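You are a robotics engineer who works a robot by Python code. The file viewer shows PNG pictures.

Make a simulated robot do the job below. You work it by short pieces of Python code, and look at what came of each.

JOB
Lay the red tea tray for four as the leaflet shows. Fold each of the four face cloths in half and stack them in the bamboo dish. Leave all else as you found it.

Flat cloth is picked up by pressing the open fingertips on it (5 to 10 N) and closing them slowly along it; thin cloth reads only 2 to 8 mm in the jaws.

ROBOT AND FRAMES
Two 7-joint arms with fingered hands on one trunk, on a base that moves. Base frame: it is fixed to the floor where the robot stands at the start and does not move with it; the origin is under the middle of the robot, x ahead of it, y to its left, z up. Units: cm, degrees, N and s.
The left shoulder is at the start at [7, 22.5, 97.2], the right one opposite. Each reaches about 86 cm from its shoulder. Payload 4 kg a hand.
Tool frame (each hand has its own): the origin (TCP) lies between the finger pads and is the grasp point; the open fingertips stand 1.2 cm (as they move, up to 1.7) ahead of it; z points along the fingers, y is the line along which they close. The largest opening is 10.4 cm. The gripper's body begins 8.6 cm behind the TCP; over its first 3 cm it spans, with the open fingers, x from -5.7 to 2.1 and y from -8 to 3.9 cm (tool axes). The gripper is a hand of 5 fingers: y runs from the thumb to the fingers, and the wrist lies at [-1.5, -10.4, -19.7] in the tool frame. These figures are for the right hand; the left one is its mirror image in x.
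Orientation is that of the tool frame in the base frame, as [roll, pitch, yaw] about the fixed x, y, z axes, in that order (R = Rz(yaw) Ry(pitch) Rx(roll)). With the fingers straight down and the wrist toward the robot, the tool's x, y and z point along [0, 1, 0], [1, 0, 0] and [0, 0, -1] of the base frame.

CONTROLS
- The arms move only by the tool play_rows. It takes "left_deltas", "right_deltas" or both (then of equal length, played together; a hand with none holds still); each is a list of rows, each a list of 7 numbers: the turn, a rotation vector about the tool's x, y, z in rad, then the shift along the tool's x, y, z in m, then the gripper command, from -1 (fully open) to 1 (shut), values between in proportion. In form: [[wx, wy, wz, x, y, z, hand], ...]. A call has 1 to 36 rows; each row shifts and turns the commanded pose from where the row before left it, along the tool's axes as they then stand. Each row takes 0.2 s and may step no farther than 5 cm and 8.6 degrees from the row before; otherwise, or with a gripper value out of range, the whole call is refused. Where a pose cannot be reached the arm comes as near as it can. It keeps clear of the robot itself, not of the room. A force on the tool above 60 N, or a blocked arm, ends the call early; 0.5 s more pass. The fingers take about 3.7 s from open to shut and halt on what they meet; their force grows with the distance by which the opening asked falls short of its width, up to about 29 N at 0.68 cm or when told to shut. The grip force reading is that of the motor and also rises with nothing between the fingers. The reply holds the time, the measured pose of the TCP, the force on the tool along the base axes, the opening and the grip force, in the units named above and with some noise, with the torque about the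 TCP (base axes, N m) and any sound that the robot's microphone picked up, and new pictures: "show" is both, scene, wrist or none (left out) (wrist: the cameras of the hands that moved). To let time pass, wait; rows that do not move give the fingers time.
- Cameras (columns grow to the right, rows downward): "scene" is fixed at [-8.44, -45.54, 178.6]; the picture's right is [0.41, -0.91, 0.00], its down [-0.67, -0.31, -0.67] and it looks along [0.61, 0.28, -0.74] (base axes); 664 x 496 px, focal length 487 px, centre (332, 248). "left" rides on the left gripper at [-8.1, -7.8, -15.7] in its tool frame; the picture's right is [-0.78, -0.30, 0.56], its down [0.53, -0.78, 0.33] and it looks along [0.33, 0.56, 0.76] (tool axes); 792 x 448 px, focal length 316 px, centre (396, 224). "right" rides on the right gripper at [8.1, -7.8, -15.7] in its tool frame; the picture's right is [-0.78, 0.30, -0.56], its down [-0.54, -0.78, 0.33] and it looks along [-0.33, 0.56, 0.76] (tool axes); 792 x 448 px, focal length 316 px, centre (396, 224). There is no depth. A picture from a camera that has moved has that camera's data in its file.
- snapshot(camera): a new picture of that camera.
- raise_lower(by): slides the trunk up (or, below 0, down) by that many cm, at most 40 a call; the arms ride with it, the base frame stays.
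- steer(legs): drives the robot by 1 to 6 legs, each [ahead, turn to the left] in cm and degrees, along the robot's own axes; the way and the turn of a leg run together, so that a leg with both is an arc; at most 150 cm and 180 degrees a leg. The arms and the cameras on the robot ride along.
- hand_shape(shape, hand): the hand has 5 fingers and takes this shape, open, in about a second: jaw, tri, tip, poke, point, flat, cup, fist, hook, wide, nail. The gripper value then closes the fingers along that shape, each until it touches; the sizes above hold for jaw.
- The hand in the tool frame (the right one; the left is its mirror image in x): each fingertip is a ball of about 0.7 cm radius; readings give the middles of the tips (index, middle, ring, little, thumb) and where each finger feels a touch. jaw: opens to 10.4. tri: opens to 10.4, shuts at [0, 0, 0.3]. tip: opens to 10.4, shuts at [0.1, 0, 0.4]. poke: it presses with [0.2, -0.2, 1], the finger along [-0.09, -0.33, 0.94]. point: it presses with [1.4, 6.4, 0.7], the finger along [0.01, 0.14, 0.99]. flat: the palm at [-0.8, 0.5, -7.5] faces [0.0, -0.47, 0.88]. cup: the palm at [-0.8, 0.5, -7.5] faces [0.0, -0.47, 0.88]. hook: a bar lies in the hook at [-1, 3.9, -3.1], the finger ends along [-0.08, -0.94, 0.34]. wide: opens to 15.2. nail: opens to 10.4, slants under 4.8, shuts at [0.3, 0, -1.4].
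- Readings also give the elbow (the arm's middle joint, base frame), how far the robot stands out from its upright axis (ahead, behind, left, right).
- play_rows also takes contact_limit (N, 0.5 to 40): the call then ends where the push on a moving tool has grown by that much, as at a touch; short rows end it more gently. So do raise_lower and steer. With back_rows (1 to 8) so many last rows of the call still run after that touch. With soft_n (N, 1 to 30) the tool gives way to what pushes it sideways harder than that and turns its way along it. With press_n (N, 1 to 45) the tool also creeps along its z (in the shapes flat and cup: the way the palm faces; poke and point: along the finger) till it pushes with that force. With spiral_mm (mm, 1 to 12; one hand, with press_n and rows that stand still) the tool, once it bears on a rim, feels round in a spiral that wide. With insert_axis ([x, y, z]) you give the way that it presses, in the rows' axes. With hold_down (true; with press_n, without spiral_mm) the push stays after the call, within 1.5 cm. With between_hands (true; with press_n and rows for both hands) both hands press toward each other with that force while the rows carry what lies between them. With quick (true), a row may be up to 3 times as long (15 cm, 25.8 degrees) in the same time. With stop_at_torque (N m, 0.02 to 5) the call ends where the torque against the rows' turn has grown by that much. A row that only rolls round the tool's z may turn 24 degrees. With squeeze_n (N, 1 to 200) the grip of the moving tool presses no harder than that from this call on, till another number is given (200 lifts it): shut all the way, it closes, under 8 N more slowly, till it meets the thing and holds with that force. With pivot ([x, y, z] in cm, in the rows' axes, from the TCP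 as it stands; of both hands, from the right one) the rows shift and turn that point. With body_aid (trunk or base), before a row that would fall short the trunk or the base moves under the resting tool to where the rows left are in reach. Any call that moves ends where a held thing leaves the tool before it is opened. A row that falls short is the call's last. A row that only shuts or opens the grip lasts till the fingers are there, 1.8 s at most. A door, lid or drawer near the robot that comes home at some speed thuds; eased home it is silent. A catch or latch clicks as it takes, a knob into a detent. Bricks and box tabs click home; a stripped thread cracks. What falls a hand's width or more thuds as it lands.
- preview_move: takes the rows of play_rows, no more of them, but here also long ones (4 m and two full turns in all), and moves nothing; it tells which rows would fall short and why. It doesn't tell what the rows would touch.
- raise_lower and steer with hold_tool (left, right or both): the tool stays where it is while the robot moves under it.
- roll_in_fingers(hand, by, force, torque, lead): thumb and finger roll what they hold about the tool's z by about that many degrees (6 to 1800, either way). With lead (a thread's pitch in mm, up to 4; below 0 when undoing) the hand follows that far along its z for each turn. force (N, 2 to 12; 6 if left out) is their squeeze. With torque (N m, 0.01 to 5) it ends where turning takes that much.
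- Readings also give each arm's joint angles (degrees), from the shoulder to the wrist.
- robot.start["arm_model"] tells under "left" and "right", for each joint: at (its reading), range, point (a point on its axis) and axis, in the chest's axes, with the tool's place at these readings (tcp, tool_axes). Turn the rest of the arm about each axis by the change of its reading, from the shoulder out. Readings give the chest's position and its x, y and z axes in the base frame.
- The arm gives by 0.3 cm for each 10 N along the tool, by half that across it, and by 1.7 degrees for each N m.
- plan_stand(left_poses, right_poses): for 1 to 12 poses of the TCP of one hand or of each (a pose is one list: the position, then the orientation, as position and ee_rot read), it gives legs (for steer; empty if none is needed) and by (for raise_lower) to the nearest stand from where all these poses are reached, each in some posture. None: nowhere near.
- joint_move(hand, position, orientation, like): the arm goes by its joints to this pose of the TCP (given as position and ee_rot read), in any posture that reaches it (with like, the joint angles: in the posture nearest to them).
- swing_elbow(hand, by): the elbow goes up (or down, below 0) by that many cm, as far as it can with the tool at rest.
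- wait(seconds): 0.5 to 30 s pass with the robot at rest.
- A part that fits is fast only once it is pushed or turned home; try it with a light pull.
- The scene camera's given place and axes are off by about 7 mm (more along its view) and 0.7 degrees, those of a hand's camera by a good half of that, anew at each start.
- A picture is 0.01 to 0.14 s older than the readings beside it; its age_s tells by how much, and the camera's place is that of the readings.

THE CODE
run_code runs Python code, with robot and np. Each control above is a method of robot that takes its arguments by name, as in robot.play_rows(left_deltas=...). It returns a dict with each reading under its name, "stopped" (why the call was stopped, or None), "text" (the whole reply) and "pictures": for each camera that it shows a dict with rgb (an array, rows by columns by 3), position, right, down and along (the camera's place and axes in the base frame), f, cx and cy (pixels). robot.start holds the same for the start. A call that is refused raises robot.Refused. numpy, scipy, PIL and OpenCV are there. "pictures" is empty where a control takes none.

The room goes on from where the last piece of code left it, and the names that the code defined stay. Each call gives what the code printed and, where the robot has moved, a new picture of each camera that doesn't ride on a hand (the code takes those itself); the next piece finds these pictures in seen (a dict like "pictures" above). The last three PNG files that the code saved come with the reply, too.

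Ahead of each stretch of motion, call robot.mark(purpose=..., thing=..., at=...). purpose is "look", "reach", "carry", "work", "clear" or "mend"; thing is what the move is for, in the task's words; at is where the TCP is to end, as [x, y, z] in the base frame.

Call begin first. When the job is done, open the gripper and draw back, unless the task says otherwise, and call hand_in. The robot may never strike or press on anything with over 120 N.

Request:
begin()

```text
The code runs in /workdir/runs/start0.
time: 0.0
left_position: [60.64, -7.23, 100.55]
left_ee_rot: [-179.9, 0.0, 90.0]
left_force: [0.0, 0.0, 0.0]
left_wrist_torque: [0.0, 0.0, 0.0]
left_width: 10.37
left_grasp_force: 0.0
left_shape: jaw
left_fingertips: [[-0.6, 5.81, 0.32], [1.15, 5.92, 0.42], [2.8, 6.0, -0.03], [4.3, 5.64, -1.9], [0.01, -5.9, 0.13]]
left_joint angles: [106.7, -1.1, -70.4, 63.7, 62.8, -97.7, 59.4]
left_elbow: [38.4, 19.9, 107.3]
right_position: [36.95, -48.63, 95.18]
right_ee_rot: [-179.9, -0.1, 90.0]
right_force: [0.0, 0.0, 0.0]
right_wrist_torque: [0.0, 0.0, 0.0]
right_width: 10.37
right_grasp_force: 0.1
right_shape: jaw
right_fingertips: [[0.57, 5.73, 0.28], [-1.09, 5.89, 0.42], [-2.8, 5.82, 0.04], [-4.32, 5.67, -1.85], [-0.01, -5.92, 0.21]]
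right_joint angles: [47.0, 122.4, -32.4, 114.2, 114.4, -60.9, 5.5]
right_elbow: [-4.1, -51.0, 109.9]
trunk travel left (down, up): [-46.7, 47.3]
robot x, y, heading: [-0.12, -0.28, 0.1]
stands out: [68.0, 27.0, 31.0, 58.0]
chest position: [0.01, -0.06, 97.23]
chest axes: [[1.0, 0.0, -0.0001], [0.0, 1.0, 0.0002], [0.0001, -0.0002, 1.0]]
at 0 s; pictures: scene
```

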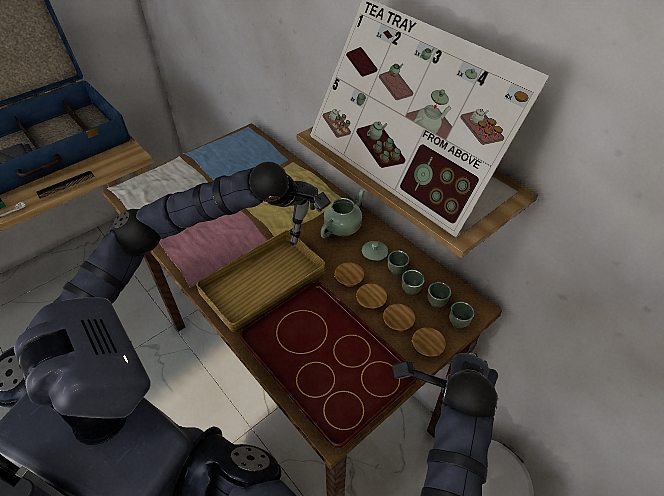

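```python
import numpy as np, cv2
from PIL import Image
print(robot.start.keys())
print(robot.start['arm_model'])
S0=robot.start['pictures']['scene']
print({k:v for k,v in S0.items() if k!='rgb'})
def save(name,rgb,box=None,s=1):
    im=Image.fromarray(rgb)
    if box: im=im.crop(box)
    if s!=1: im=im.resize((int(im.width*s),int(im.height*s)),Image.LANCZOS)
    im.save(name)
save('leaf.png',S0['rgb'],(300,0,560,245),4)
L0=robot.snapshot(camera='left'); R0=robot.snapshot(camera='right')
print(L0.keys())
L0=L0['pictures']['left']; R0=R0['pictures']['right']
save('l.png',L0['rgb'],None,1.5); save('r.png',R0['rgb'],None,1.5)
for P in (L0,R0): print({k:v for k,v in P.items() if k!='rgb'})
```

```text
dict_keys(['stopped', 'text', 'time', 'left_position', 'left_ee_rot', 'left_force', 'left_wrist_torque', 'left_width', 'left_grasp_force', 'left_shape', 'left_fingertips', 'left_joint angles', 'left_elbow', 'right_position', 'right_ee_rot', 'right_force', 'right_wrist_torque', 'right_width', 'right_grasp_force', 'right_shape', 'right_fingertips', 'right_joint angles', 'right_elbow', 'trunk travel left (down, up)', 'robot x, y, heading', 'stands out', 'chest position', 'chest axes', 'pictures', 'arm_model'])
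{'left': {'at': [106.7, -1.14, -70.42, 63.65, 62.83, -97.71, 59.44], 'range': [[-66.0, 170.0], [-23.0, 147.0], [-147.0, 147.0], [2.0, 144.0], [-164.0, 164.0], [-115.0, 115.0], [-172.0, 172.0]], 'point': [[6.99, 15.52, 0.0], [6.99, 22.52, 0.0], [16.47, 22.33, 2.85], [38.36, 19.98, 10.12], [43.38, 12.33, 14.43], [50.18, -5.65, 23.08], [53.48, -5.65, 18.69]], 'axis': [[0.0, -1.0, 0.0002], [-0.2876, 0.0002, 0.9578], [-0.9576, 0.0198, -0.2875], [0.2646, -0.3352, -0.9042], [-0.3226, 0.8529, -0.4105], [-0.6877, -0.5092, -0.5174], [-0.6012, -0.0001, 0.7991]], 'slides': [False, False, False, False, False, False, False], 'tcp': [60.61, -7.15, 3.35], 'tool_axes': [[-0.0008, 1.0, -0.0005], [1.0, 0.0008, -0.0008], [-0.0008, -0.0005, -1.0]]}, 'right': {'at': [47.03, 122.4, -32.38, 114.19, 114.37, -60.86, 5.53], 'range': [[-66.0, 170.0], [-23.0, 147.0], [-147.0, 147.0], [2.0, 144.0], [-164.0, 164.0], [-115.0, 115.0], [-172.0, 172.0]], 'point': [[6.99, -15.48, 0.01], [6.99, -22.48, 0.01], [3.1, -30.84, 3.63], [-4.14, -50.91, 12.69], [5.68, -51.85, 14.93], [26.5, -50.08, 17.73], [29.8, -50.07, 13.34]], 'axis': [[0.0, -1.0, 0.0002], [-0.6815, -0.0002, -0.7319], [-0.3921, -0.8443, 0.3653], [-0.1569, 0.4526, 0.8778], [0.9875, 0.0843, 0.1331], [0.0773, -0.9954, 0.057], [0.6007, 0.0009, -0.7994]], 'slides': [False, False, False, False, False, False, False], 'tcp': [36.92, -48.56, -2.0], 'tool_axes': [[-0.0003, 1.0, 0.0008], [1.0, 0.0003, -0.0013], [-0.0013, 0.0008, -1.0]]}}
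{'position': array([ -8.44, -45.54, 178.6 ]), 'right': array([ 0.4143, -0.9101,  0.    ]), 'down': array([-0.6749, -0.3072, -0.6709]), 'along': array([ 0.6106,  0.278 , -0.7415]), 'f': 487.2, 'cx': 332.0, 'cy': 248.0, 'age_s': 0.039}
dict_keys(['stopped', 'text', 'taken', 'pictures'])
{'position': array([ 52.83, -15.4 , 116.28]), 'right': array([-0.2958, -0.7772, -0.5554]), 'down': array([-0.7771,  0.5338, -0.3331]), 'along': array([ 0.5555,  0.3331, -0.7619]), 'f': 316.0, 'cx': 396.0, 'cy': 224.0, 'age_s': 0.027}
{'position': array([ 29.16, -40.55, 110.95]), 'right': array([ 0.2966, -0.7761,  0.5565]), 'down': array([-0.7772, -0.5348, -0.3317]), 'along': array([ 0.555 , -0.3342, -0.7618]), 'f': 316.0, 'cx': 396.0, 'cy': 224.0, 'age_s': 0.056}
at 0 s; pictures: leaf.png, l.png, r.png
```

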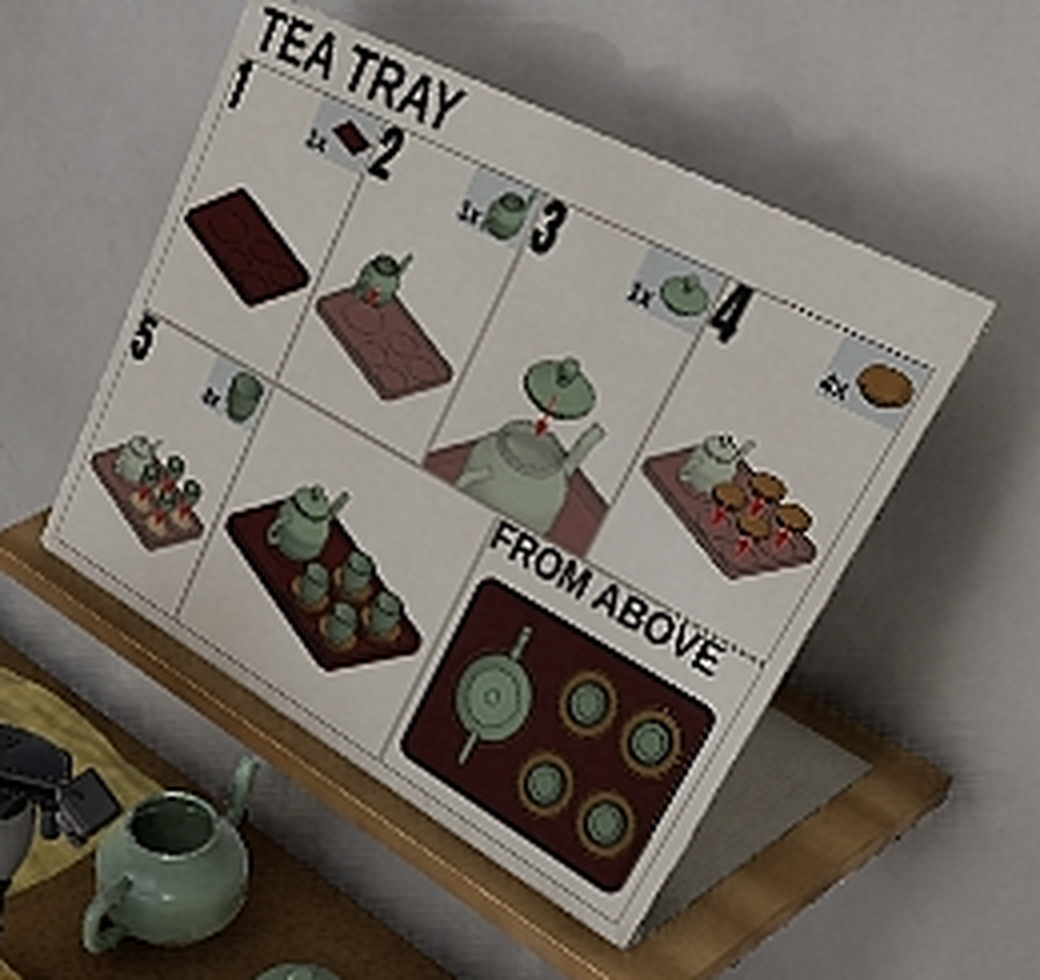

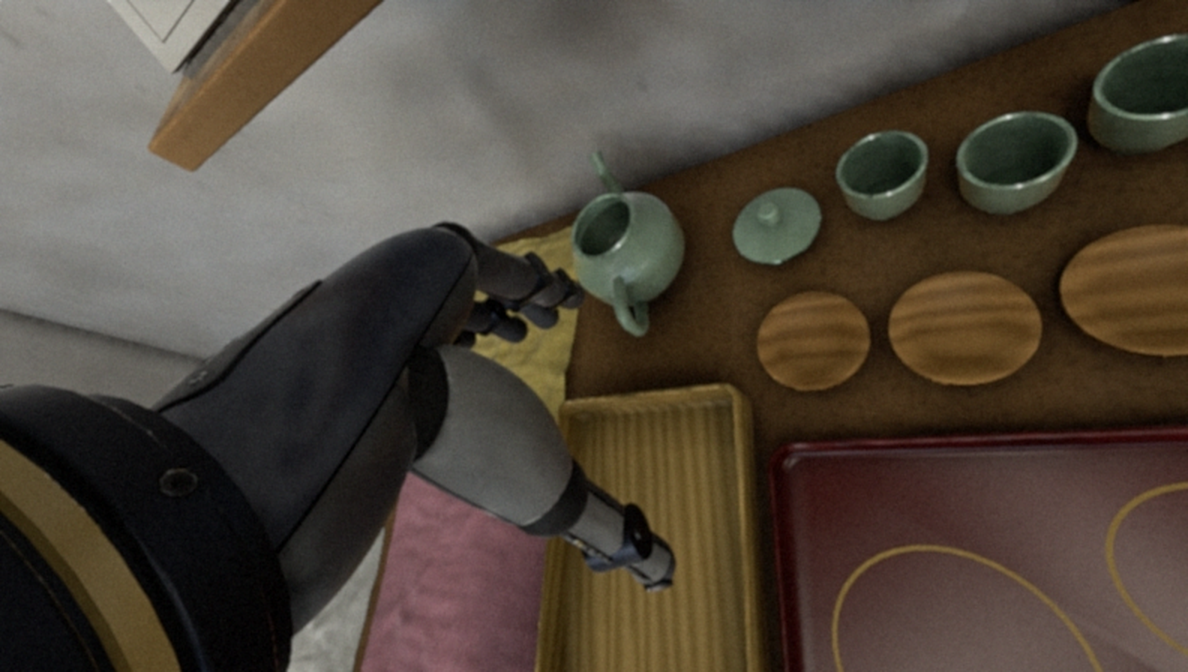

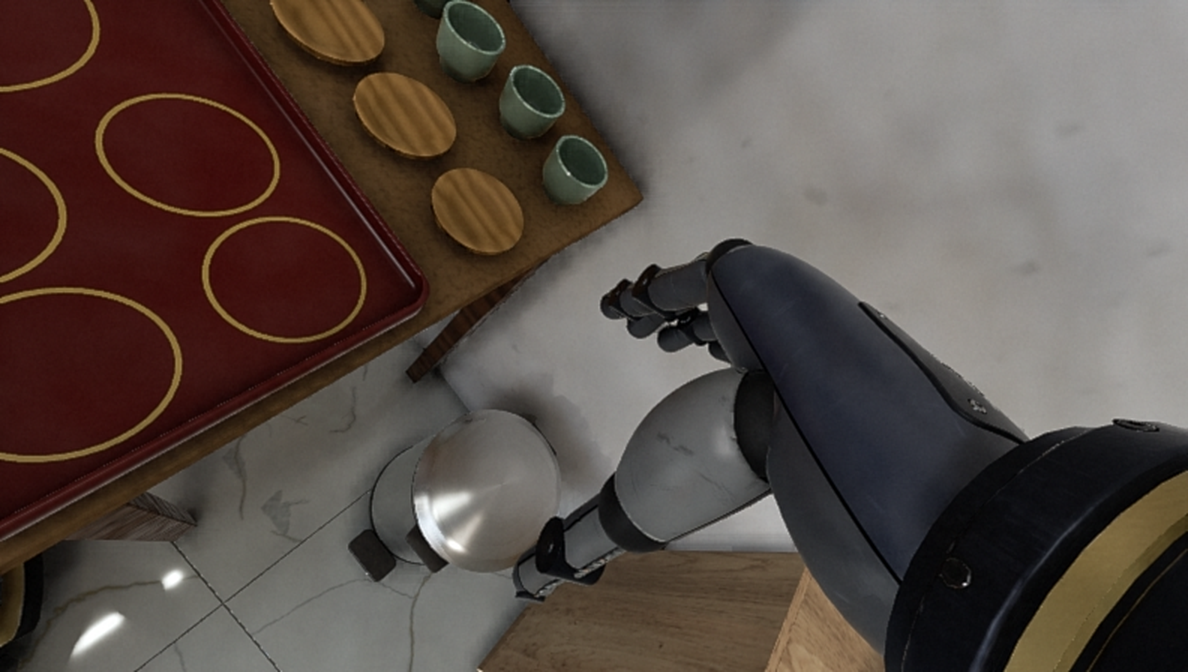

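```python
def snap(cam,n=1):
    ps=[robot.snapshot(camera=cam)['pictures'][cam] for i in range(n)]
    P=dict(ps[-1]); P['rgb']=np.mean([p['rgb'].astype(float) for p in ps],0).round().astype(np.uint8)
    return P
S0=snap('scene',6); L0=snap('left',4); R0=snap('right',4)
def grid(name,P,box,s,step=20,gam=1.0,pts=None):
    rgb=P['rgb'] if isinstance(P,dict) else P
    rgb=(255*(rgb/255.)**gam).astype(np.uint8)
    x0,y0,x1,y1=box
    im=cv2.resize(rgb[y0:y1,x0:x1],None,fx=s,fy=s,interpolation=cv2.INTER_CUBIC)
    im=np.ascontiguousarray(im)
    for x in range((x0//step+1)*step,x1,step):
        X=int((x-x0+.5)*s); cv2.line(im,(X,0),(X,8),(255,255,0),1); cv2.putText(im,str(x),(X-12,20),0,0.4,(255,255,0),1)
    for y in range((y0//step+1)*step,y1,step):
        Y=int((y-y0+.5)*s); cv2.line(im,(0,Y),(8,Y),(255,255,0),1); cv2.putText(im,str(y),(10,Y+4),0,0.4,(255,255,0),1)
    if pts is not None:
        for p in pts:
            cv2.circle(im,(int(round((p[0]-x0+.5)*s)),int(round((p[1]-y0+.5)*s))),1,(255,0,255),-1)
    Image.fromarray(im).save(name)
grid('a.png',S0,(300,180,520,380),5,gam=0.75)
grid('b.png',S0,(90,110,350,350),4,gam=0.75)
grid('c.png',S0,(220,270,440,480),5,gam=0.75)
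```

```text
at 0 s; pictures: a.png, b.png, c.png
```

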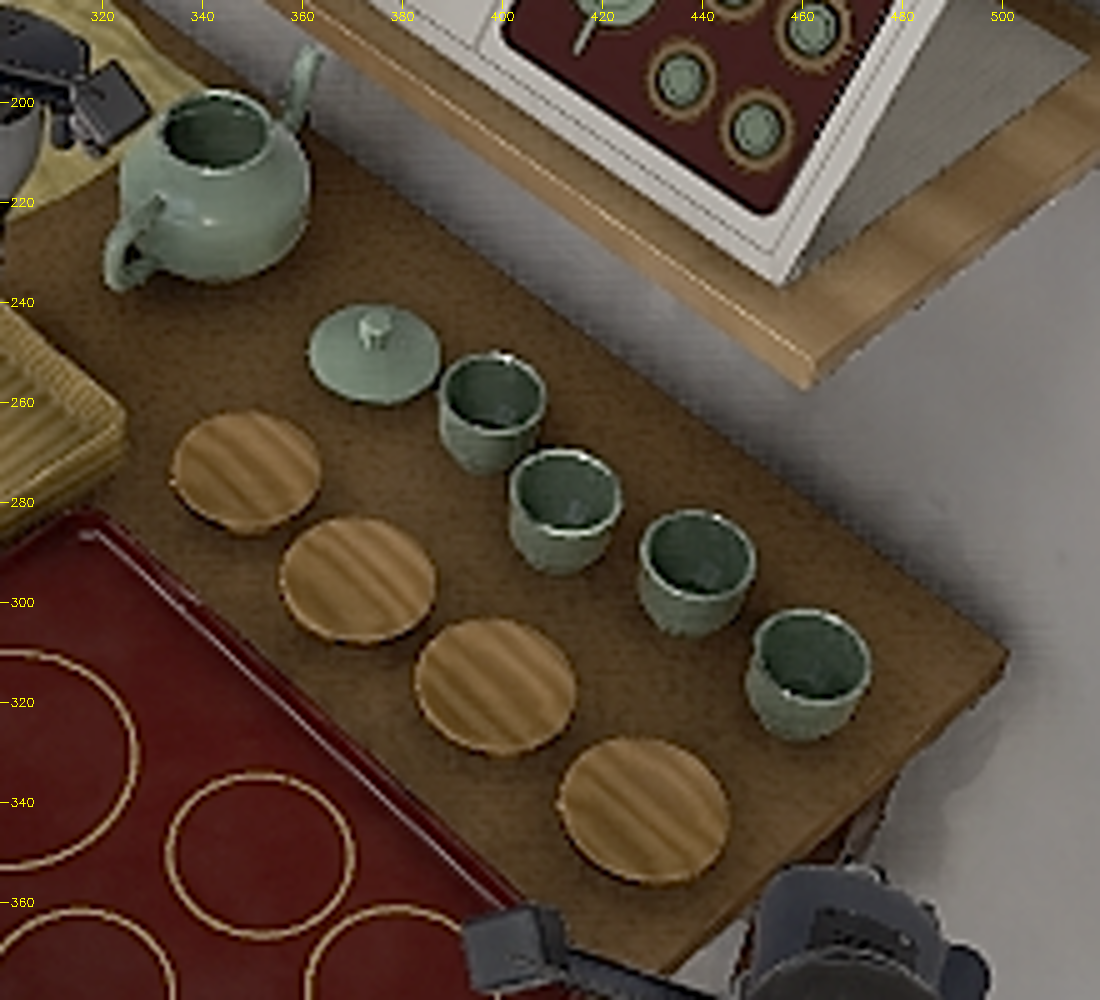

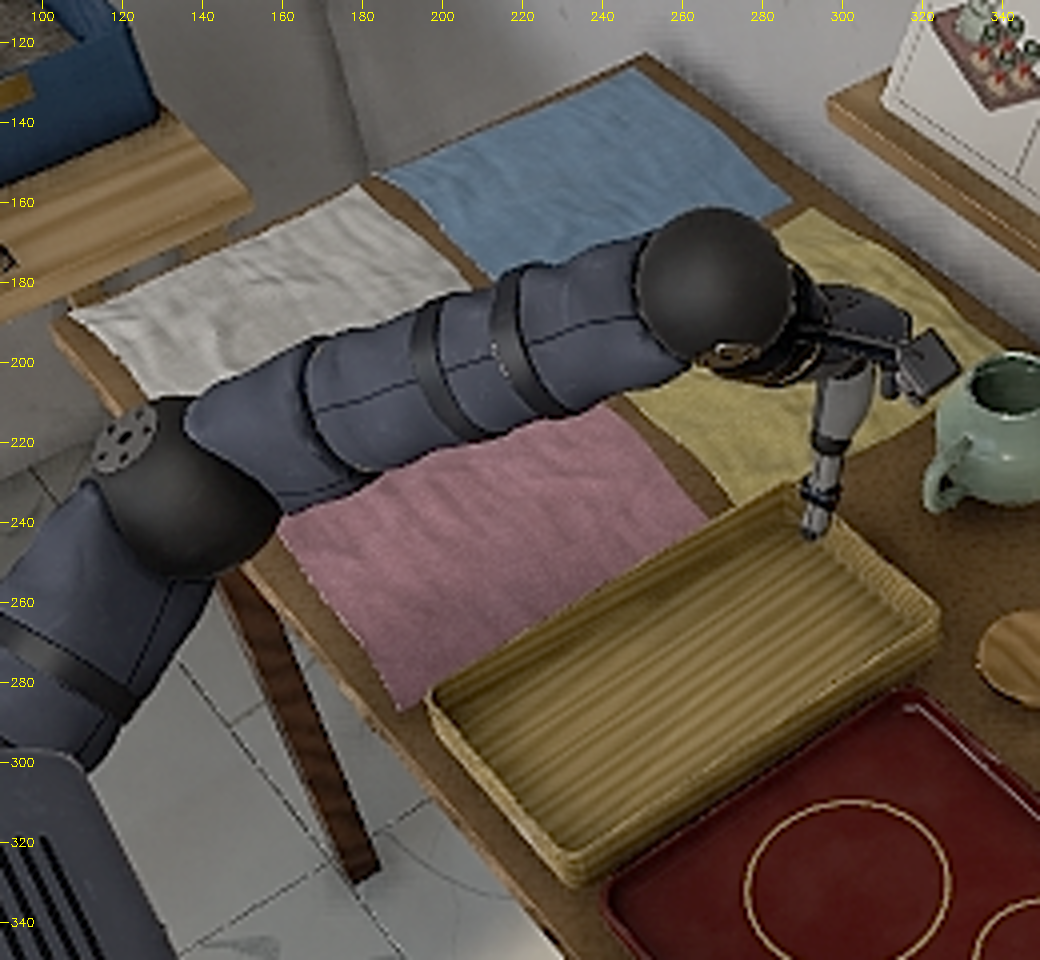

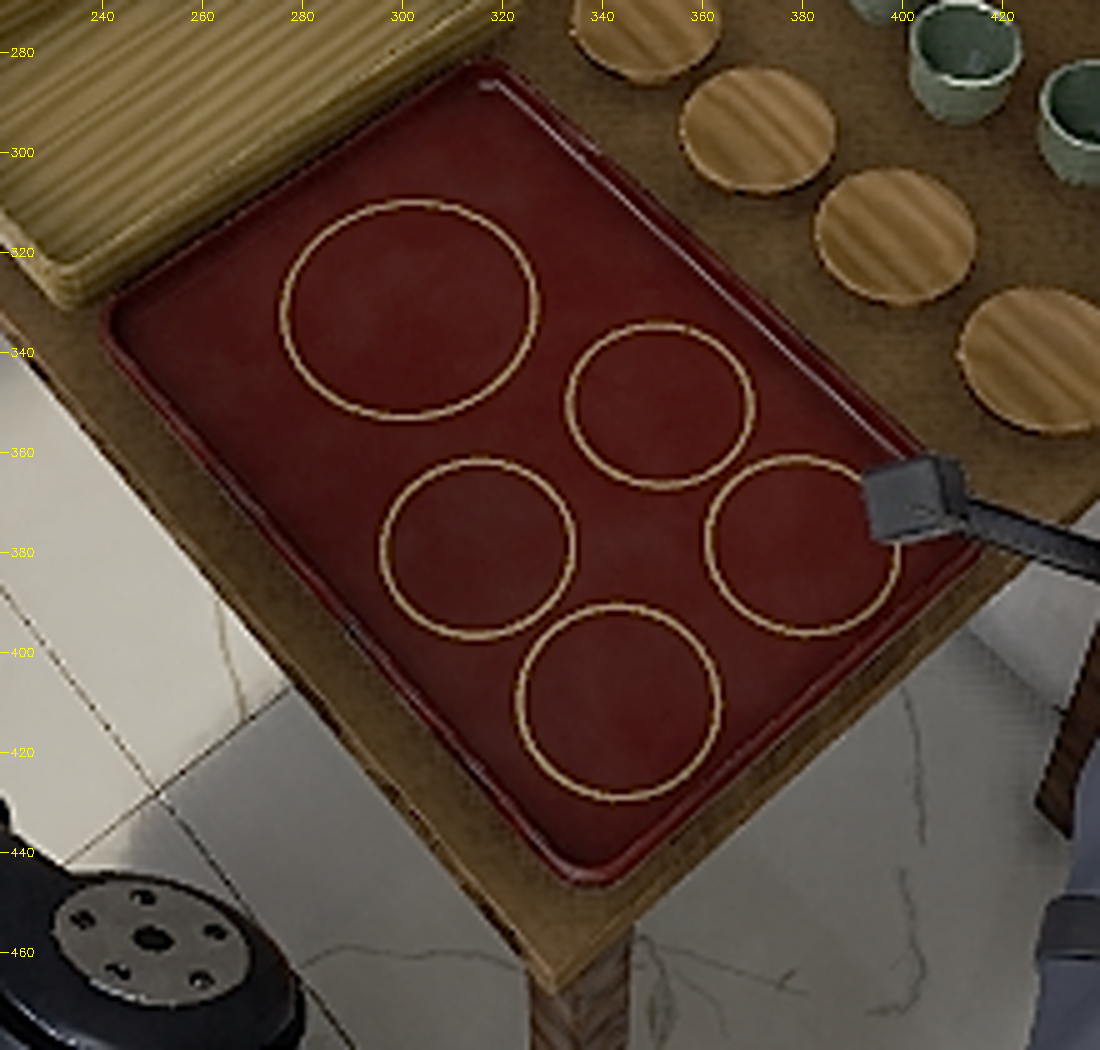

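```python
def ray(P,u,v):
    d=P['along']+P['right']*(u-P['cx'])/P['f']+P['down']*(v-P['cy'])/P['f']
    return d/np.linalg.norm(d)
def onz(P,u,v,z):
    d=ray(P,u,v); return P['position']+d*(z-P['position'][2])/d[2]
def proj(P,X):
    d=np.asarray(X,float)-P['position']; z=d@P['along']
    return np.stack([P['cx']+P['f']*(d@P['right'])/z,P['cy']+P['f']*(d@P['down'])/z],-1)
def tri(obs):
    A=np.zeros((3,3));b=np.zeros(3)
    for P,u,v in obs:
        d=ray(P,u,v);M=np.eye(3)-np.outer(d,d);A+=M;b+=M@P['position']
    X=np.linalg.solve(A,b)
    return X.round(2),[np.round(proj(P,X)-[u,v],1) for P,u,v in obs]
grid('a.png',L0,(360,0,792,300),3,gam=0.75)
grid('b.png',R0,(0,0,440,380),3,gam=0.75)
```

```text
at 0 s; pictures: a.png, b.png
```

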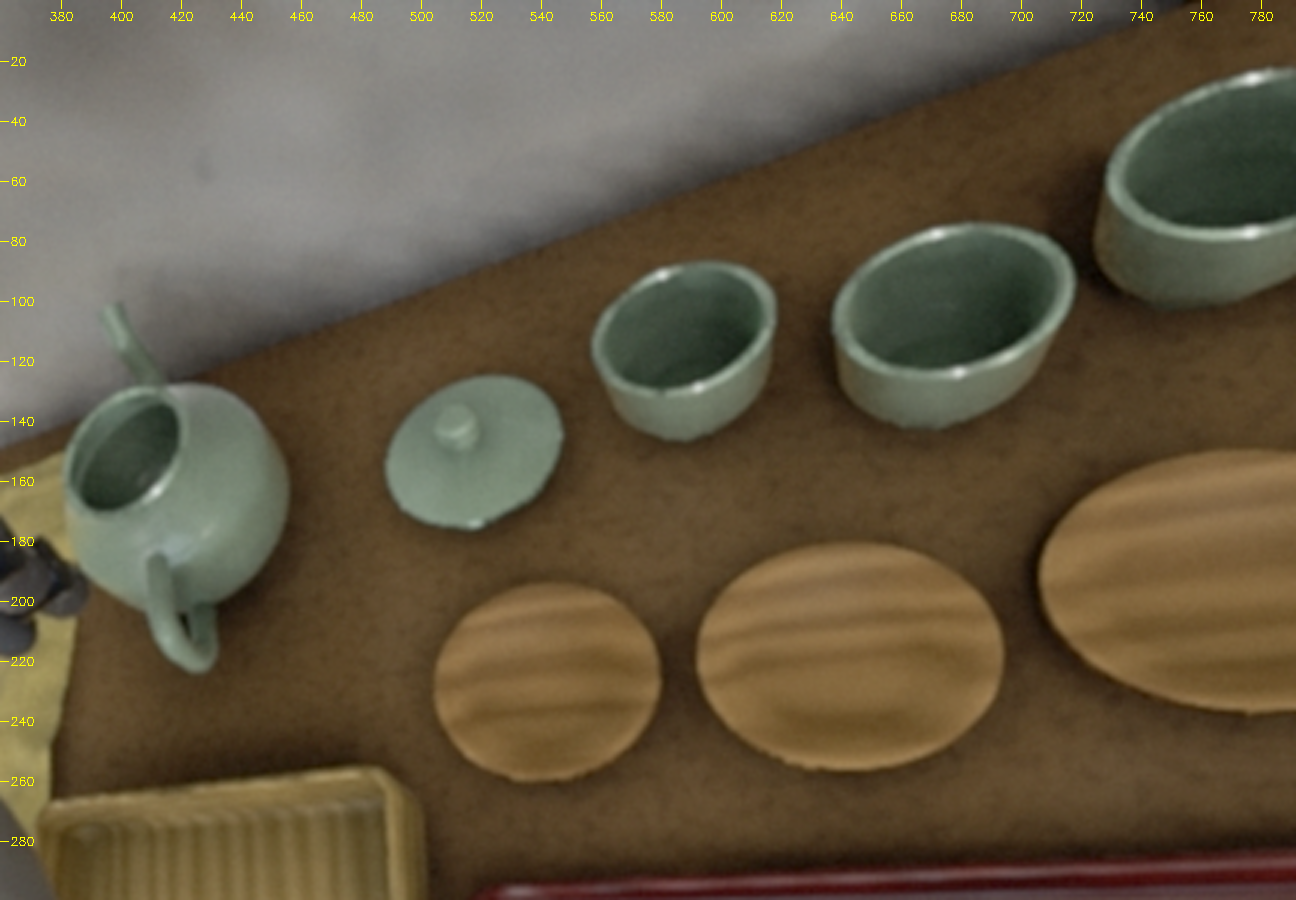

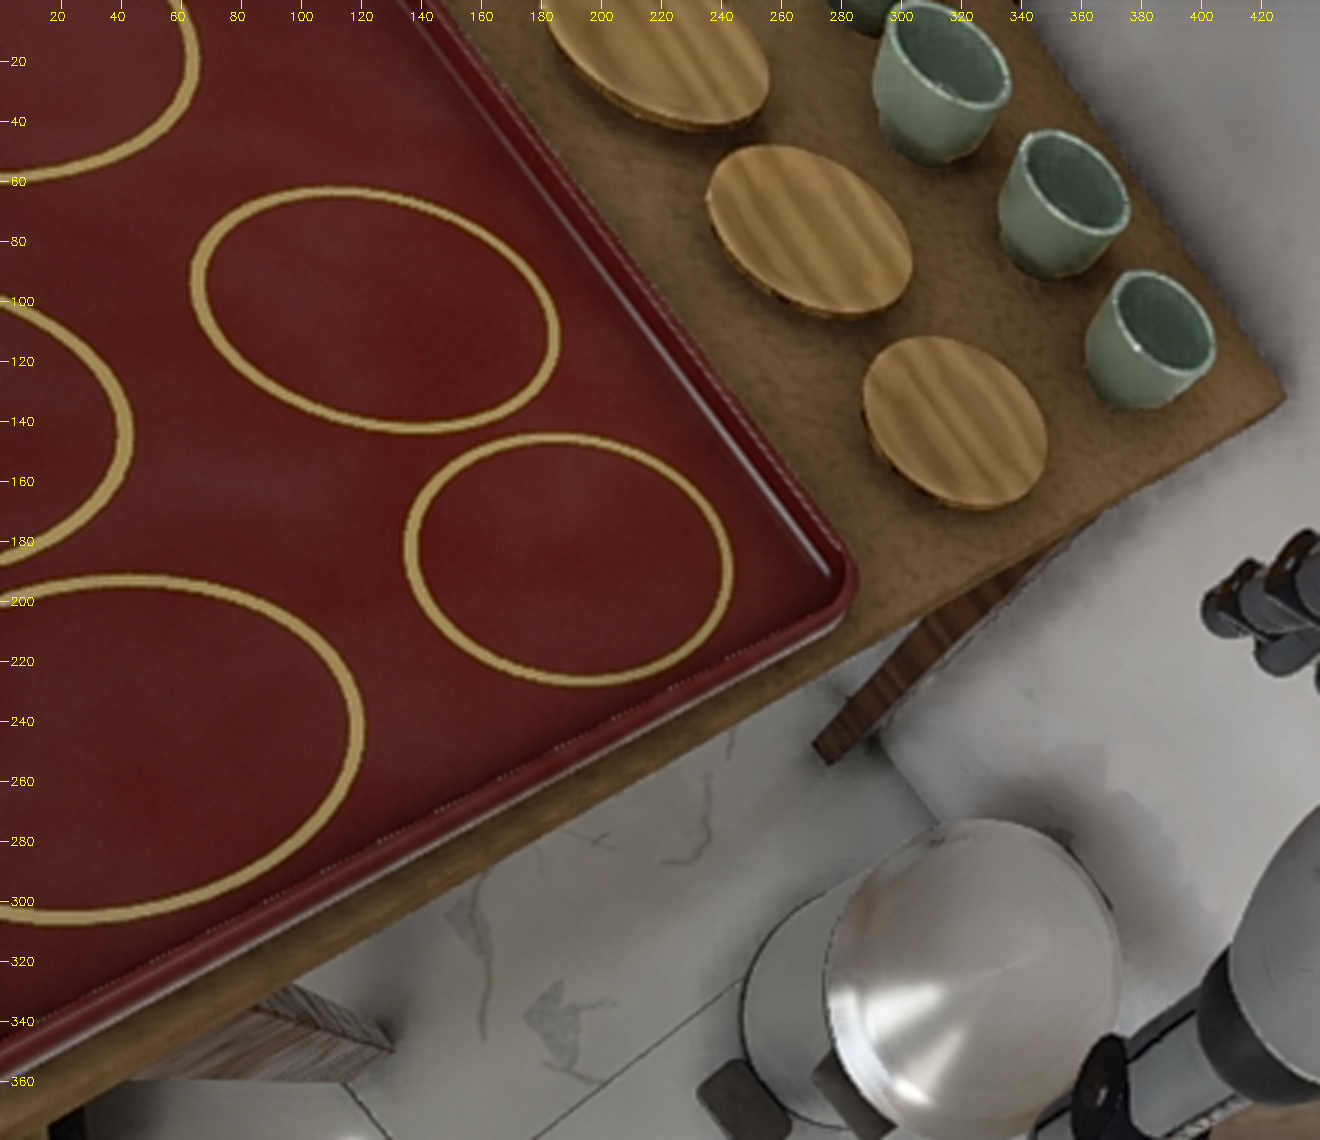

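```python
print(tri([(S0,348.5,273.3),(L0,542,226)]))
print(tri([(S0,371,295),(L0,642,218)]))
print(tri([(S0,398.5,316),(R0,269,76)]))
print(tri([(S0,428,341),(R0,318,140)]))
print('ring',tri([(S0,351.5,350.3),(R0,126,102)]))
print('ring',tri([(S0,380,378.3),(R0,190,185)]))
print('corner',tri([(S0,501,309.5),(R0,428,131)]))
print('cup',tri([(S0,398,258),(L0,587.5,108)]))
print('cup',tri([(S0,412.5,278),(L0,677,99),(R0,315,18)]))
print('cup',tri([(S0,439,290),(R0,356.5,60)]))
print('cup',tri([(S0,461.5,310.5),(R0,387.5,107)]))
print('knob',tri([(S0,374.3,243.8),(L0,511,140)]))
print('lid',tri([(S0,374,250),(L0,517.5,150)]))
print('pot',tri([(S0,343,205),(L0,401.5,150)]))
print('spout',tri([(S0,362,189),(L0,397,102)]))
```

```text
(array([ 67.85, -15.97,  78.55]), [array([ 1.2, -0.6]), array([-0.8,  3. ])])
(array([ 63.26, -24.03,  79.07]), [array([ 0.9, -0.6]), array([-0.5,  2.8])])
(array([ 58.95, -32.28,  80.18]), [array([-1. ,  0.1]), array([2.1, 0.5])])
(array([ 56.04, -40.77,  79.19]), [array([-0.7, -0.6]), array([1.1, 1.4])])
ring (array([ 45.65, -25.83,  80.42]), [array([ 0.1, -0.3]), array([-0.4,  0.6])])
ring (array([ 41.49, -34.19,  81.33]), [array([-0.3, -1. ]), array([0.3, 2.5])])
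corner (array([ 73.49, -54.69,  77.67]), [array([-0.6, -0.8]), array([0.4, 1.4])])
cup (array([ 75.17, -26.73,  82.54]), [array([ 0.9, -1.4]), array([1.1, 4. ])])
cup (array([ 70.23, -32.06,  82.53]), [array([-0. , -1.4]), array([0.2, 6.7]), array([3.3, 0.7])])
cup (array([ 68.98, -39.07,  82.44]), [array([-1. , -0.4]), array([1.5, 1.5])])
cup (array([ 65.23, -45.73,  82.59]), [array([-0.7, -0.6]), array([0.8, 1.4])])
knob (array([ 78.47, -18.91,  81.25]), [array([ 0.9, -1.4]), array([1. , 3.5])])
lid (array([ 78.43, -19.02,  78.75]), [array([ 1. , -1.2]), array([0.7, 3.2])])
pot (array([81.85, -7.72, 88.37]), [array([-0. , -1.2]), array([2. , 1.5])])
spout (array([ 89.16, -10.21,  89.06]), [array([-0.3, -0.7]), array([1.5, 0.5])])
at 0 s; pictures: none, as the robot has not moved
```

```python
from scipy.ndimage import map_coordinates, gaussian_filter, gaussian_filter1d
from scipy.optimize import least_squares
from scipy.spatial.transform import Rotation as Rot
def circ(c,n=72):
    t=np.linspace(0,2*np.pi,n,endpoint=False)
    return np.stack([c[0]+c[3]*np.cos(t),c[1]+c[3]*np.sin(t),np.full(n,c[2])],1)
def onzs(P,uv,z):
    uv=np.asarray(uv,float)
    d=P['along']+np.outer((uv[:,0]-P['cx'])/P['f'],P['right'])+np.outer((uv[:,1]-P['cy'])/P['f'],P['down'])
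    return P['position']+d*((z-P['position'][2])/d[:,2])[:,None]
def fitc(P,uv,z):
    X=onzs(P,uv,z)[:,:2]
    r=least_squares(lambda p:np.linalg.norm(X-p[:2],axis=1)-p[2],[*X.mean(0),3],loss='soft_l1',f_scale=0.05)
    return np.array([r.x[0],r.x[1],z,r.x[2]])
def edges(P,c,mode,w=4,n=72,ch=None):
    g=P['rgb'].astype(float)
    g=g[...,1] if ch is None else g@np.array(ch)
    g=gaussian_filter(g,0.5)
    p=proj(P,circ(c,n)); tg=np.roll(p,-1,0)-np.roll(p,1,0); nr=np.stack([tg[:,1],-tg[:,0]],1); nr/=np.linalg.norm(nr,axis=1)[:,None]
    if ((p-p.mean(0))*nr).sum()<0: nr=-nr
    s=np.arange(-w,w+.01,.1); out=[]
    H,W=g.shape
    for a,b in zip(p,nr):
        q=a+s[:,None]*b
        if q.min()<1 or q[:,0].max()>W-2 or q[:,1].max()>H-2: continue
        v=map_coordinates(g,[q[:,1],q[:,0]],order=1); v=gaussian_filter1d(v,5,mode='nearest')
        if mode=='peak':
            i=v.argmax(); st=v[i]-max(v[0],v[-1])
            m=np.clip(v-(v[i]-st*.6),0,None); 
            if st<8: continue
            out.append(a+b*(m@s/m.sum()))
        else:
            dv=-np.gradient(v)*(1 if mode=='fall' else -1); i=dv.argmax()
            if dv[i]<0.3 or i<3 or i>len(s)-4: continue
            out.append(q[i])
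    return np.array(out)
def track(P,u,v,z,r,mode,ch=None,ws=(6,4,3)):
    c=np.array([*onz(P,u,v,z),r])
    for w in ws:
        e=edges(P,c,mode,w,ch=ch); c=fitc(P,e,z)
    return c,e
cams={'S':S0,'L':L0,'R':R0}
obs=[]
def add(cam,name,u,v,z,r,mode,ch=None,ws=(6,4,3)):
    c,e=track(cams[cam],u,v,z,r,mode,ch,ws); obs.append((cam,name,e)); print(cam,name,c.round(2),len(e)); return c
zt=78.5
cr={}
for n,u,v,r in [('rP',301.3,331.3,6.5),('r1',351.5,350.3,4.7),('r2',380,378.3,4.7),('r3',315,379,4.7),('r4',343.5,410,4.7)]:
    cr[n]=add('S',n,u,v,zt,r,'peak')
for n,u,v in [('k1',348.5,273.3),('k2',371,295),('k3',398.5,316),('k4',428,341)]:
    cr[n]=add('S',n,u,v,zt,4.2,'fall',[1,0.5,0],(4,3,2))
for n,u,v in [('c1',398,258),('c2',412.5,278),('c3',439,290),('c4',461.5,310.5)]:
    cr[n]=add('S',n,u,v,82.5,2.6,'peak',None,(3,2.5,2.5))
```

```text
S rP [ 46.53 -12.44  78.5    6.01] 72
S r1 [ 46.66 -25.44  78.5    4.21] 72
S r2 [ 42.77 -33.99  78.5    4.22] 64
S r3 [ 36.64 -20.88  78.5    4.21] 72
S r4 [ 32.75 -29.42  78.5    4.22] 72
S k1 [ 67.59 -15.79  78.5    3.92] 72
S k2 [ 63.27 -23.77  78.5    3.93] 72
S k3 [ 60.09 -32.29  78.5    3.94] 72
S k4 [ 56.41 -41.03  78.5    3.94] 72
S c1 [ 74.5  -26.67  82.5    2.67] 63
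S c2 [ 69.8  -32.23  82.5    2.62] 64
S c3 [ 68.73 -39.41  82.5    2.65] 72
S c4 [ 65.07 -46.06  82.5    2.65] 65
at 0 s; pictures: none, as the robot has not moved
```

```python
def addc(cam,name,c,mode,ch=None,ws=(10,6,4,3)):
    P=cams[cam]; c=c.copy()
    for w in ws:
        e=edges(P,c,mode,w,n=120,ch=ch); c=fitc(P,e,c[2])
    obs.append((cam,name,e)); print(cam,name,c.round(2),len(e)); return c
obs=[o for o in obs if o[0]=='S']
def viapts(cam,pts,z): return fitc(cams[cam],pts,z)
addc('R','r1',viapts('R',[(66,95),(110,63),(184,110),(140,142)],zt),'peak')
addc('R','r2',viapts('R',[(137,180),(185,145),(242,188),(195,227)],zt),'peak')
addc('R','r4',viapts('R',[(40,192),(119,240),(30,305),(95,207)],zt),'peak')
addc('R','r3',viapts('R',[(3,100),(42,145),(3,184),(30,118)],zt),'peak')
addc('R','rP',viapts('R',[(3,58),(64,20),(45,48),(58,2)],zt),'peak')
addc('R','k3',viapts('R',[(235,65),(260,48),(304,85),(280,104)],zt),'fall',[1,.5,0],(4,3,2))
addc('R','k4',viapts('R',[(287,135),(310,112),(348,145),(326,168)],zt),'fall',[1,.5,0],(4,3,2))
addc('R','c3',viapts('R',[(337,54),(350,43),(375,66),(364,77)],82.5),'peak',None,(3,3,2.5))
addc('R','c4',viapts('R',[(369,103),(380,91),(403,113),(393,124)],82.5),'peak',None,(3,3,2.5))
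addc('L','k1',viapts('L',[(504,228),(545,194),(580,225),(540,260)],zt),'fall',[1,.5,0],(5,4,3))
addc('L','k2',viapts('L',[(592,218),(645,181),(694,216),(640,256)],zt),'fall',[1,.5,0],(5,4,3))
addc('L','k3',viapts('L',[(706,190),(775,150),(775,237),(730,224)],zt),'fall',[1,.5,0],(5,4,3))
addc('L','c1',viapts('L',[(559,115),(595,88),(616,102),(582,130)],82.5),'peak',None,(4,4,3.5))
addc('L','c2',viapts('L',[(640,106),(685,76),(715,94),(672,124)],82.5),'peak',None,(4,4,3.5))
addc('L','rP',viapts('L',[(557,420),(612,365),(700,405),(730,445),(570,385)],zt),'peak')
addc('L','r1',viapts('L',[(739,365),(790,324),(790,432),(750,340),(755,405)],zt),'peak')
for cam,box,s in (('L',(360,0,792,448),2),('R',(0,0,440,380),2.5),('S',(260,230,490,440),4)):
    grid(cam+'.png',cams[cam],box,s,pts=np.vstack([e for c,n,e in obs if c==cam]))
```

```text
R r1 [ 46.96 -25.09  78.5    4.21] 120
R r2 [ 43.07 -33.63  78.5    4.22] 120
R r4 [ 33.04 -29.07  78.5    4.22] 78
R r3 [ 36.94 -20.53  78.5    4.22] 39
R rP [ 46.83 -12.07  78.5    6.03] 28
R k3 [ 60.73 -31.79  78.5    4.03] 120
R k4 [ 56.95 -40.69  78.5    4.04] 120
R c3 [ 69.11 -39.02  82.5    2.65] 118
R c4 [ 65.47 -45.65  82.5    2.66] 116
L k1 [ 68.31 -16.01  78.5    4.09] 120
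L k2 [ 63.86 -24.23  78.5    4.08] 120
L k3 [ 60.55 -32.98  78.5    4.06] 69
L c1 [ 75.63 -26.76  82.5    2.68] 114
L c2 [ 70.83 -32.36  82.5    2.68] 120
L rP [ 47.25 -12.34  78.5    6.09] 61
L r1 [ 47.36 -25.52  78.5    4.25] 39
at 0 s; pictures: L.png, R.png, S.png
```

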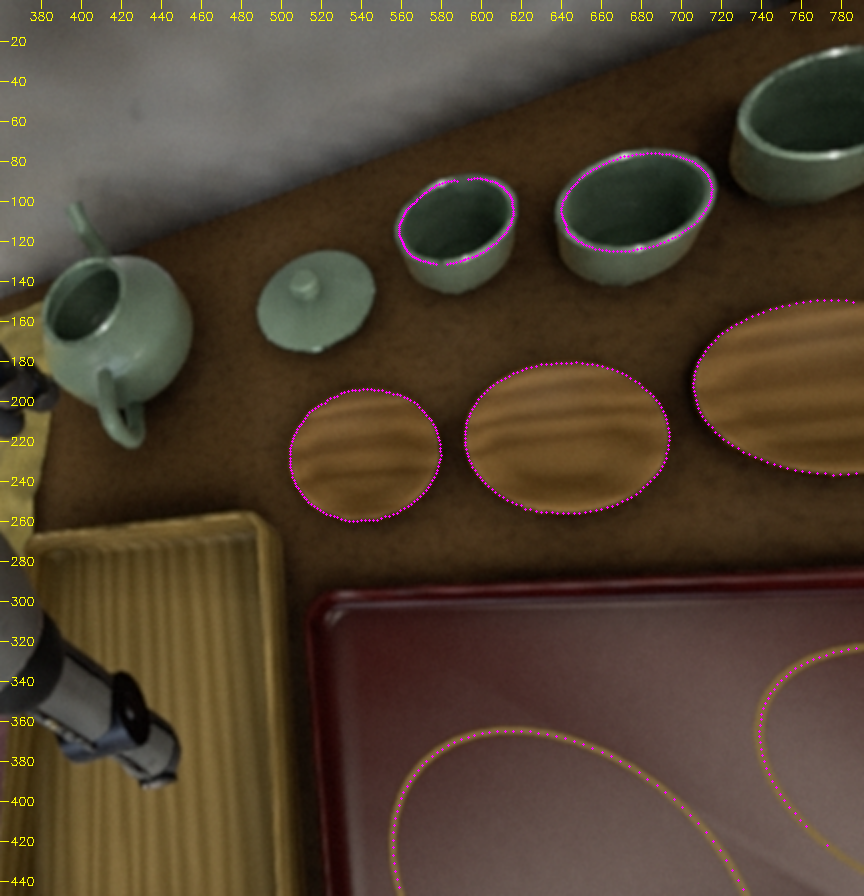

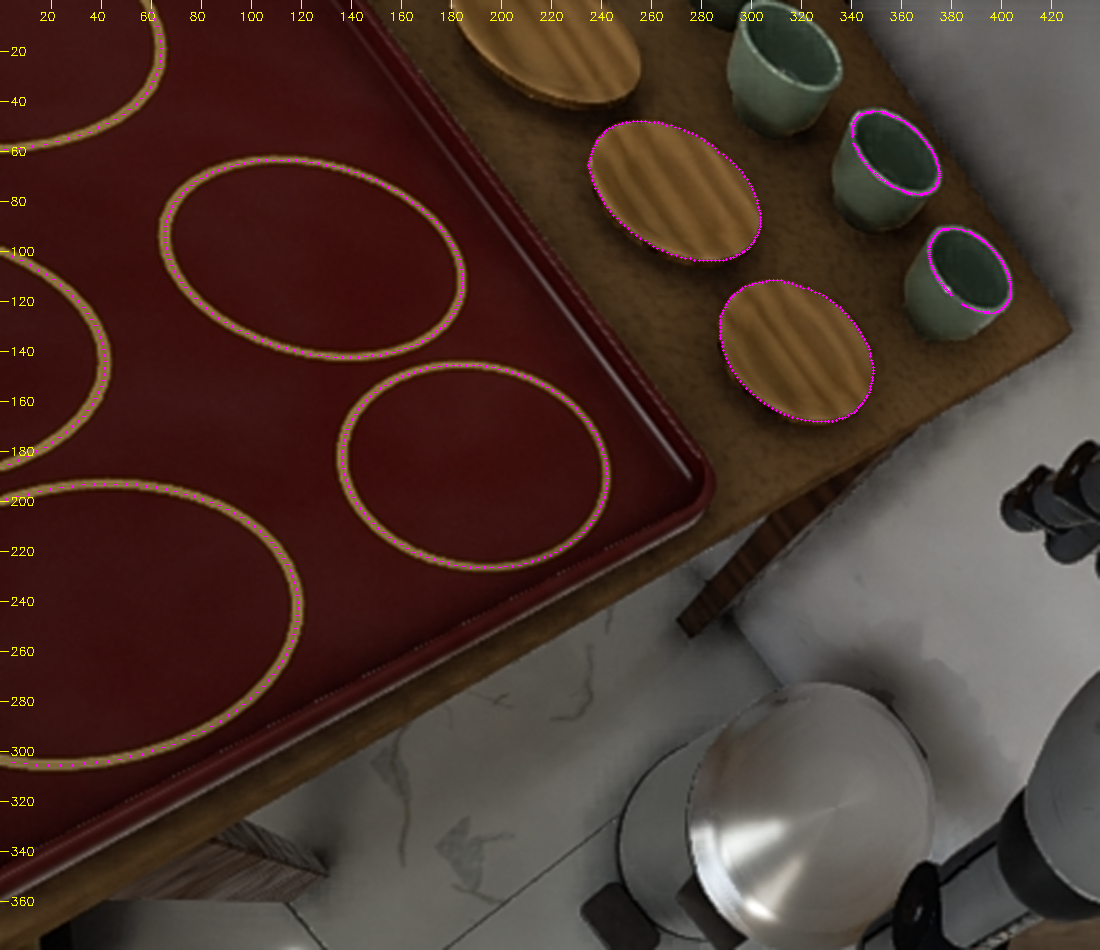

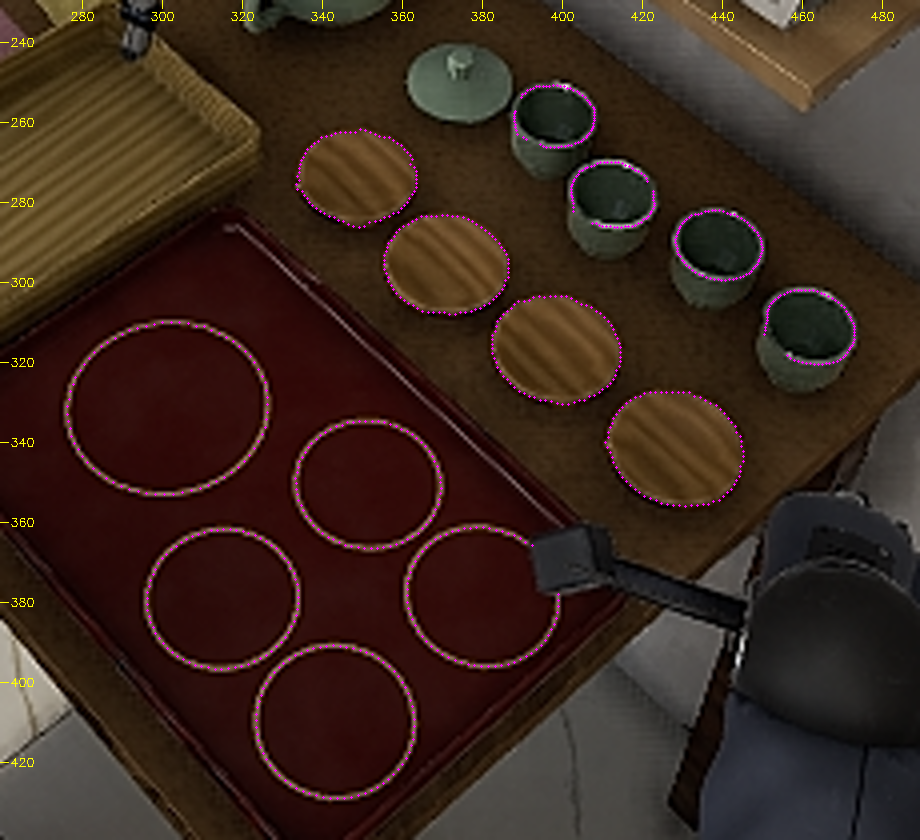

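```python
def corr(P,q):
    M=np.stack([P['right'],P['down'],P['along']],1)
    U,_,Vt=np.linalg.svd(M); M=U@Vt
    M2=M@Rot.from_rotvec(np.radians(q[3:6])).as_matrix()
    Q=dict(P); Q['position']=P['position']+M@q[:3]; Q['right'],Q['down'],Q['along']=M2.T
    return Q
mount={'S':'S','L':'L','R':'R'}
def BA(obs,init,extra=None):
    names=sorted({n for c,n,e in obs})
    grp=lambda n: 'ring' if n[0]=='r' else ('k' if n[0]=='k' else ('c' if n[0]=='c' else n))
    rg=lambda n: 'rP' if n=='rP' else grp(n)
    gs=sorted({grp(n) for n in names}); rs=sorted({rg(n) for n in names})
    x0=np.r_[np.zeros(18),np.ravel([init[n][:2] for n in names]),[np.mean([init[n][2] for n in names if grp(n)==g]) for g in gs],[np.mean([init[n][3] for n in names if rg(n)==g]) for g in rs]]
    def unpack(x):
        q={k:x[6*i:6*i+6] for i,k in enumerate('SLR')}
        o=18+2*len(names)
        C={n:np.r_[x[18+2*i:20+2*i],x[o+gs.index(grp(n))],x[o+len(gs)+rs.index(rg(n))]] for i,n in enumerate(names)}
        return q,C
    def res(x):
        q,C=unpack(x); r=[]
        Ps={k:corr(cams[k],q[mount[k]]) for k in cams}
        for c,n,e in obs:
            P=Ps[c]; X=onzs(P,e,C[n][2]); d=np.linalg.norm(X[:,:2]-C[n][:2],axis=1)-C[n][3]
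            sc=P['f']/((C[n][:3]-P['position'])@P['along'])
            w=1/0.15 if n[0]=='r' else 1/0.5
            r.append(d*sc*w*np.sqrt(8/max(len(e),8)))
        r.append(q['S']/[.4,.4,.7,.45,.45,.45]); r.append(q['L']/[.25,.25,.35,.27,.27,.27]); r.append(q['R']/[.25,.25,.35,.27,.27,.27])
        if extra: r.append(extra(Ps,C))
        return np.concatenate(r)
    s=least_squares(res,x0,loss='soft_l1',f_scale=2)
    cov=np.linalg.inv(s.jac.T@s.jac)
    return unpack(s.x),unpack(np.sqrt(np.diag(cov))),s.cost
(q,C),(sq,sC),cost=BA(obs,cr)
print(cost)
for k in q: print(k,q[k].round(2),sq[k].round(2))
for n in C: print(n,C[n].round(2),sC[n].round(2))
Sc=corr(S0,q['S']);Lc=corr(L0,q['L']);Rc=corr(R0,q['R'])
print('corner',tri([(Sc,501,309.5),(Rc,428,131)]))
print('knob',tri([(Sc,374.3,243.8),(Lc,511,140)]))
print('lid',tri([(Sc,374,250),(Lc,517.5,150)]))
print('pot',tri([(Sc,343,205),(Lc,401.5,150)]))
print('spout',tri([(Sc,362,189),(Lc,397,102)]))
```

```text
29.999246790243014
S [ 0.06 -0.15  0.05  0.2  -0.04  0.13] [0.27 0.26 0.56 0.12 0.15 0.15]
L [ 0.    0.36  0.18 -0.07  0.09  0.11] [0.2  0.23 0.28 0.17 0.2  0.18]
R [ 0.29 -0.05  0.05 -0.02 -0.23  0.21] [0.22 0.2  0.24 0.12 0.11 0.15]
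c1 [ 75.1  -26.4   82.56   2.65] [0.39 0.24 0.37 0.02]
c2 [ 70.35 -31.94  82.56   2.65] [0.36 0.24 0.37 0.02]
c3 [ 69.27 -39.16  82.56   2.65] [0.36 0.24 0.37 0.02]
c4 [ 65.58 -45.8   82.56   2.65] [0.34 0.26 0.37 0.02]
k1 [ 67.49 -15.75  79.52   3.93] [0.35 0.25 0.39 0.03]
k2 [ 63.19 -23.68  79.52   3.93] [0.32 0.23 0.39 0.03]
k3 [ 60.   -32.13  79.52   3.93] [0.3  0.22 0.39 0.03]
k4 [ 56.28 -40.79  79.52   3.93] [0.29 0.23 0.39 0.03]
r1 [ 47.12 -25.16  78.66   4.22] [0.25 0.21 0.39 0.03]
r2 [ 43.2  -33.71  78.66   4.22] [0.23 0.21 0.39 0.03]
r3 [ 37.1  -20.57  78.66   4.22] [0.22 0.21 0.39 0.03]
r4 [ 33.17 -29.13  78.66   4.22] [0.22 0.2  0.39 0.03]
rP [ 47.04 -12.11  78.66   6.02] [0.25 0.24 0.39 0.04]
corner (array([ 73.88, -54.67,  77.64]), [array([0., 0.]), array([-0. , -0.1])])
knob (array([ 77.97, -18.74,  81.97]), [array([-0.,  0.]), array([-0., -0.])])
lid (array([ 77.8 , -18.85,  79.67]), [array([-0. ,  0.1]), array([-0. , -0.1])])
pot (array([83.74, -6.9 , 86.65]), [array([-0. ,  0.6]), array([-0.9, -0.8])])
spout (array([91.76, -9.39, 87.01]), [array([0.2, 0.6]), array([-1.3, -0.4])])
at 0 s; pictures: none, as the robot has not moved
```

```python
src=np.float32([[361.5,-2],[548.7,75.5],[456.3,236.5],[310.5,136.5]])
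dst=np.float32([[0,0],[1200,0],[1200,860],[0,860]])
Hh=cv2.getPerspectiveTransform(src,dst)
im=cv2.warpPerspective(S0['rgb'],Hh,(1200,860),flags=cv2.INTER_CUBIC)
Image.fromarray((255*(im/255.)**.8).astype(np.uint8)).save('a.png')
th=np.arctan2(*( (C['r1']-C['r3']+C['r2']-C['r4'])[[1,0]] )); print(np.degrees(th))
U=np.array([np.cos(th),np.sin(th),0]);V=np.array([-np.sin(th),np.cos(th),0]);Z=np.array([0,0,1.])
def T2B(u,v,z): return u*U+v*V+z*Z
def B2T(X): X=np.asarray(X,float); return np.stack([X[...,:3]@U,X[...,:3]@V,X[...,2]],-1)
def ortho(name,P,z,u0,u1,v0,v1,s=10,gam=.75,step=5,pts=None):
    # picture up = +u, left = +v
    uu=u1-(np.arange(int((u1-u0)*s))+.5)/s; vv=v1-(np.arange(int((v1-v0)*s))+.5)/s
    X=uu[:,None,None]*U+vv[None,:,None]*V+z*Z
    p=proj(P,X).astype(np.float32)
    p[((X-P['position'])@P['along'])<1]=-100
    im=cv2.remap(P['rgb'],p[...,0],p[...,1],cv2.INTER_CUBIC)
    im=np.ascontiguousarray((255*(im/255.)**gam).astype(np.uint8))
    for u in range(int(np.ceil(u0/step)*step),int(u1)+1,step):
        Y=int((u1-u)*s); cv2.putText(im,str(u),(2,Y+4),0,.4,(255,255,0),1)
        for v in range(int(np.ceil(v0/step)*step),int(v1)+1,step):
            cv2.drawMarker(im,(int((v1-v)*s),Y),(0,255,255),cv2.MARKER_CROSS,5,1)
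    for v in range(int(np.ceil(v0/step)*step),int(v1)+1,step): cv2.putText(im,str(v),(int((v1-v)*s)-8,12),0,.4,(255,255,0),1)
    if pts is not None:
        for a in pts: cv2.circle(im,(int((v1-a[1])*s),int((u1-a[0])*s)),2,(255,0,255),-1)
    if name: Image.fromarray(im).save(name)
    return im
ortho('b.png',Sc,78,25,105,-30,100,10)
for n in C: print(n,B2T(C[n][:3]).round(2))
```

```text
-24.58840468873704
c1 [79.27  7.24 82.56]
c2 [77.26  0.22 82.56]
c3 [79.29 -6.78 82.56]
c4 [ 78.69 -14.35  82.56]
k1 [67.93 13.76 79.52]
k2 [67.31  4.76 79.52]
k3 [67.93 -4.26 79.52]
k4 [ 68.15 -13.68  79.52]
r1 [53.32 -3.27 78.66]
r2 [ 53.31 -12.68  78.66]
r3 [42.3  -3.27 78.66]
r4 [ 42.29 -12.68  78.66]
rP [47.81  8.55 78.66]
at 0 s; pictures: a.png, b.png
```

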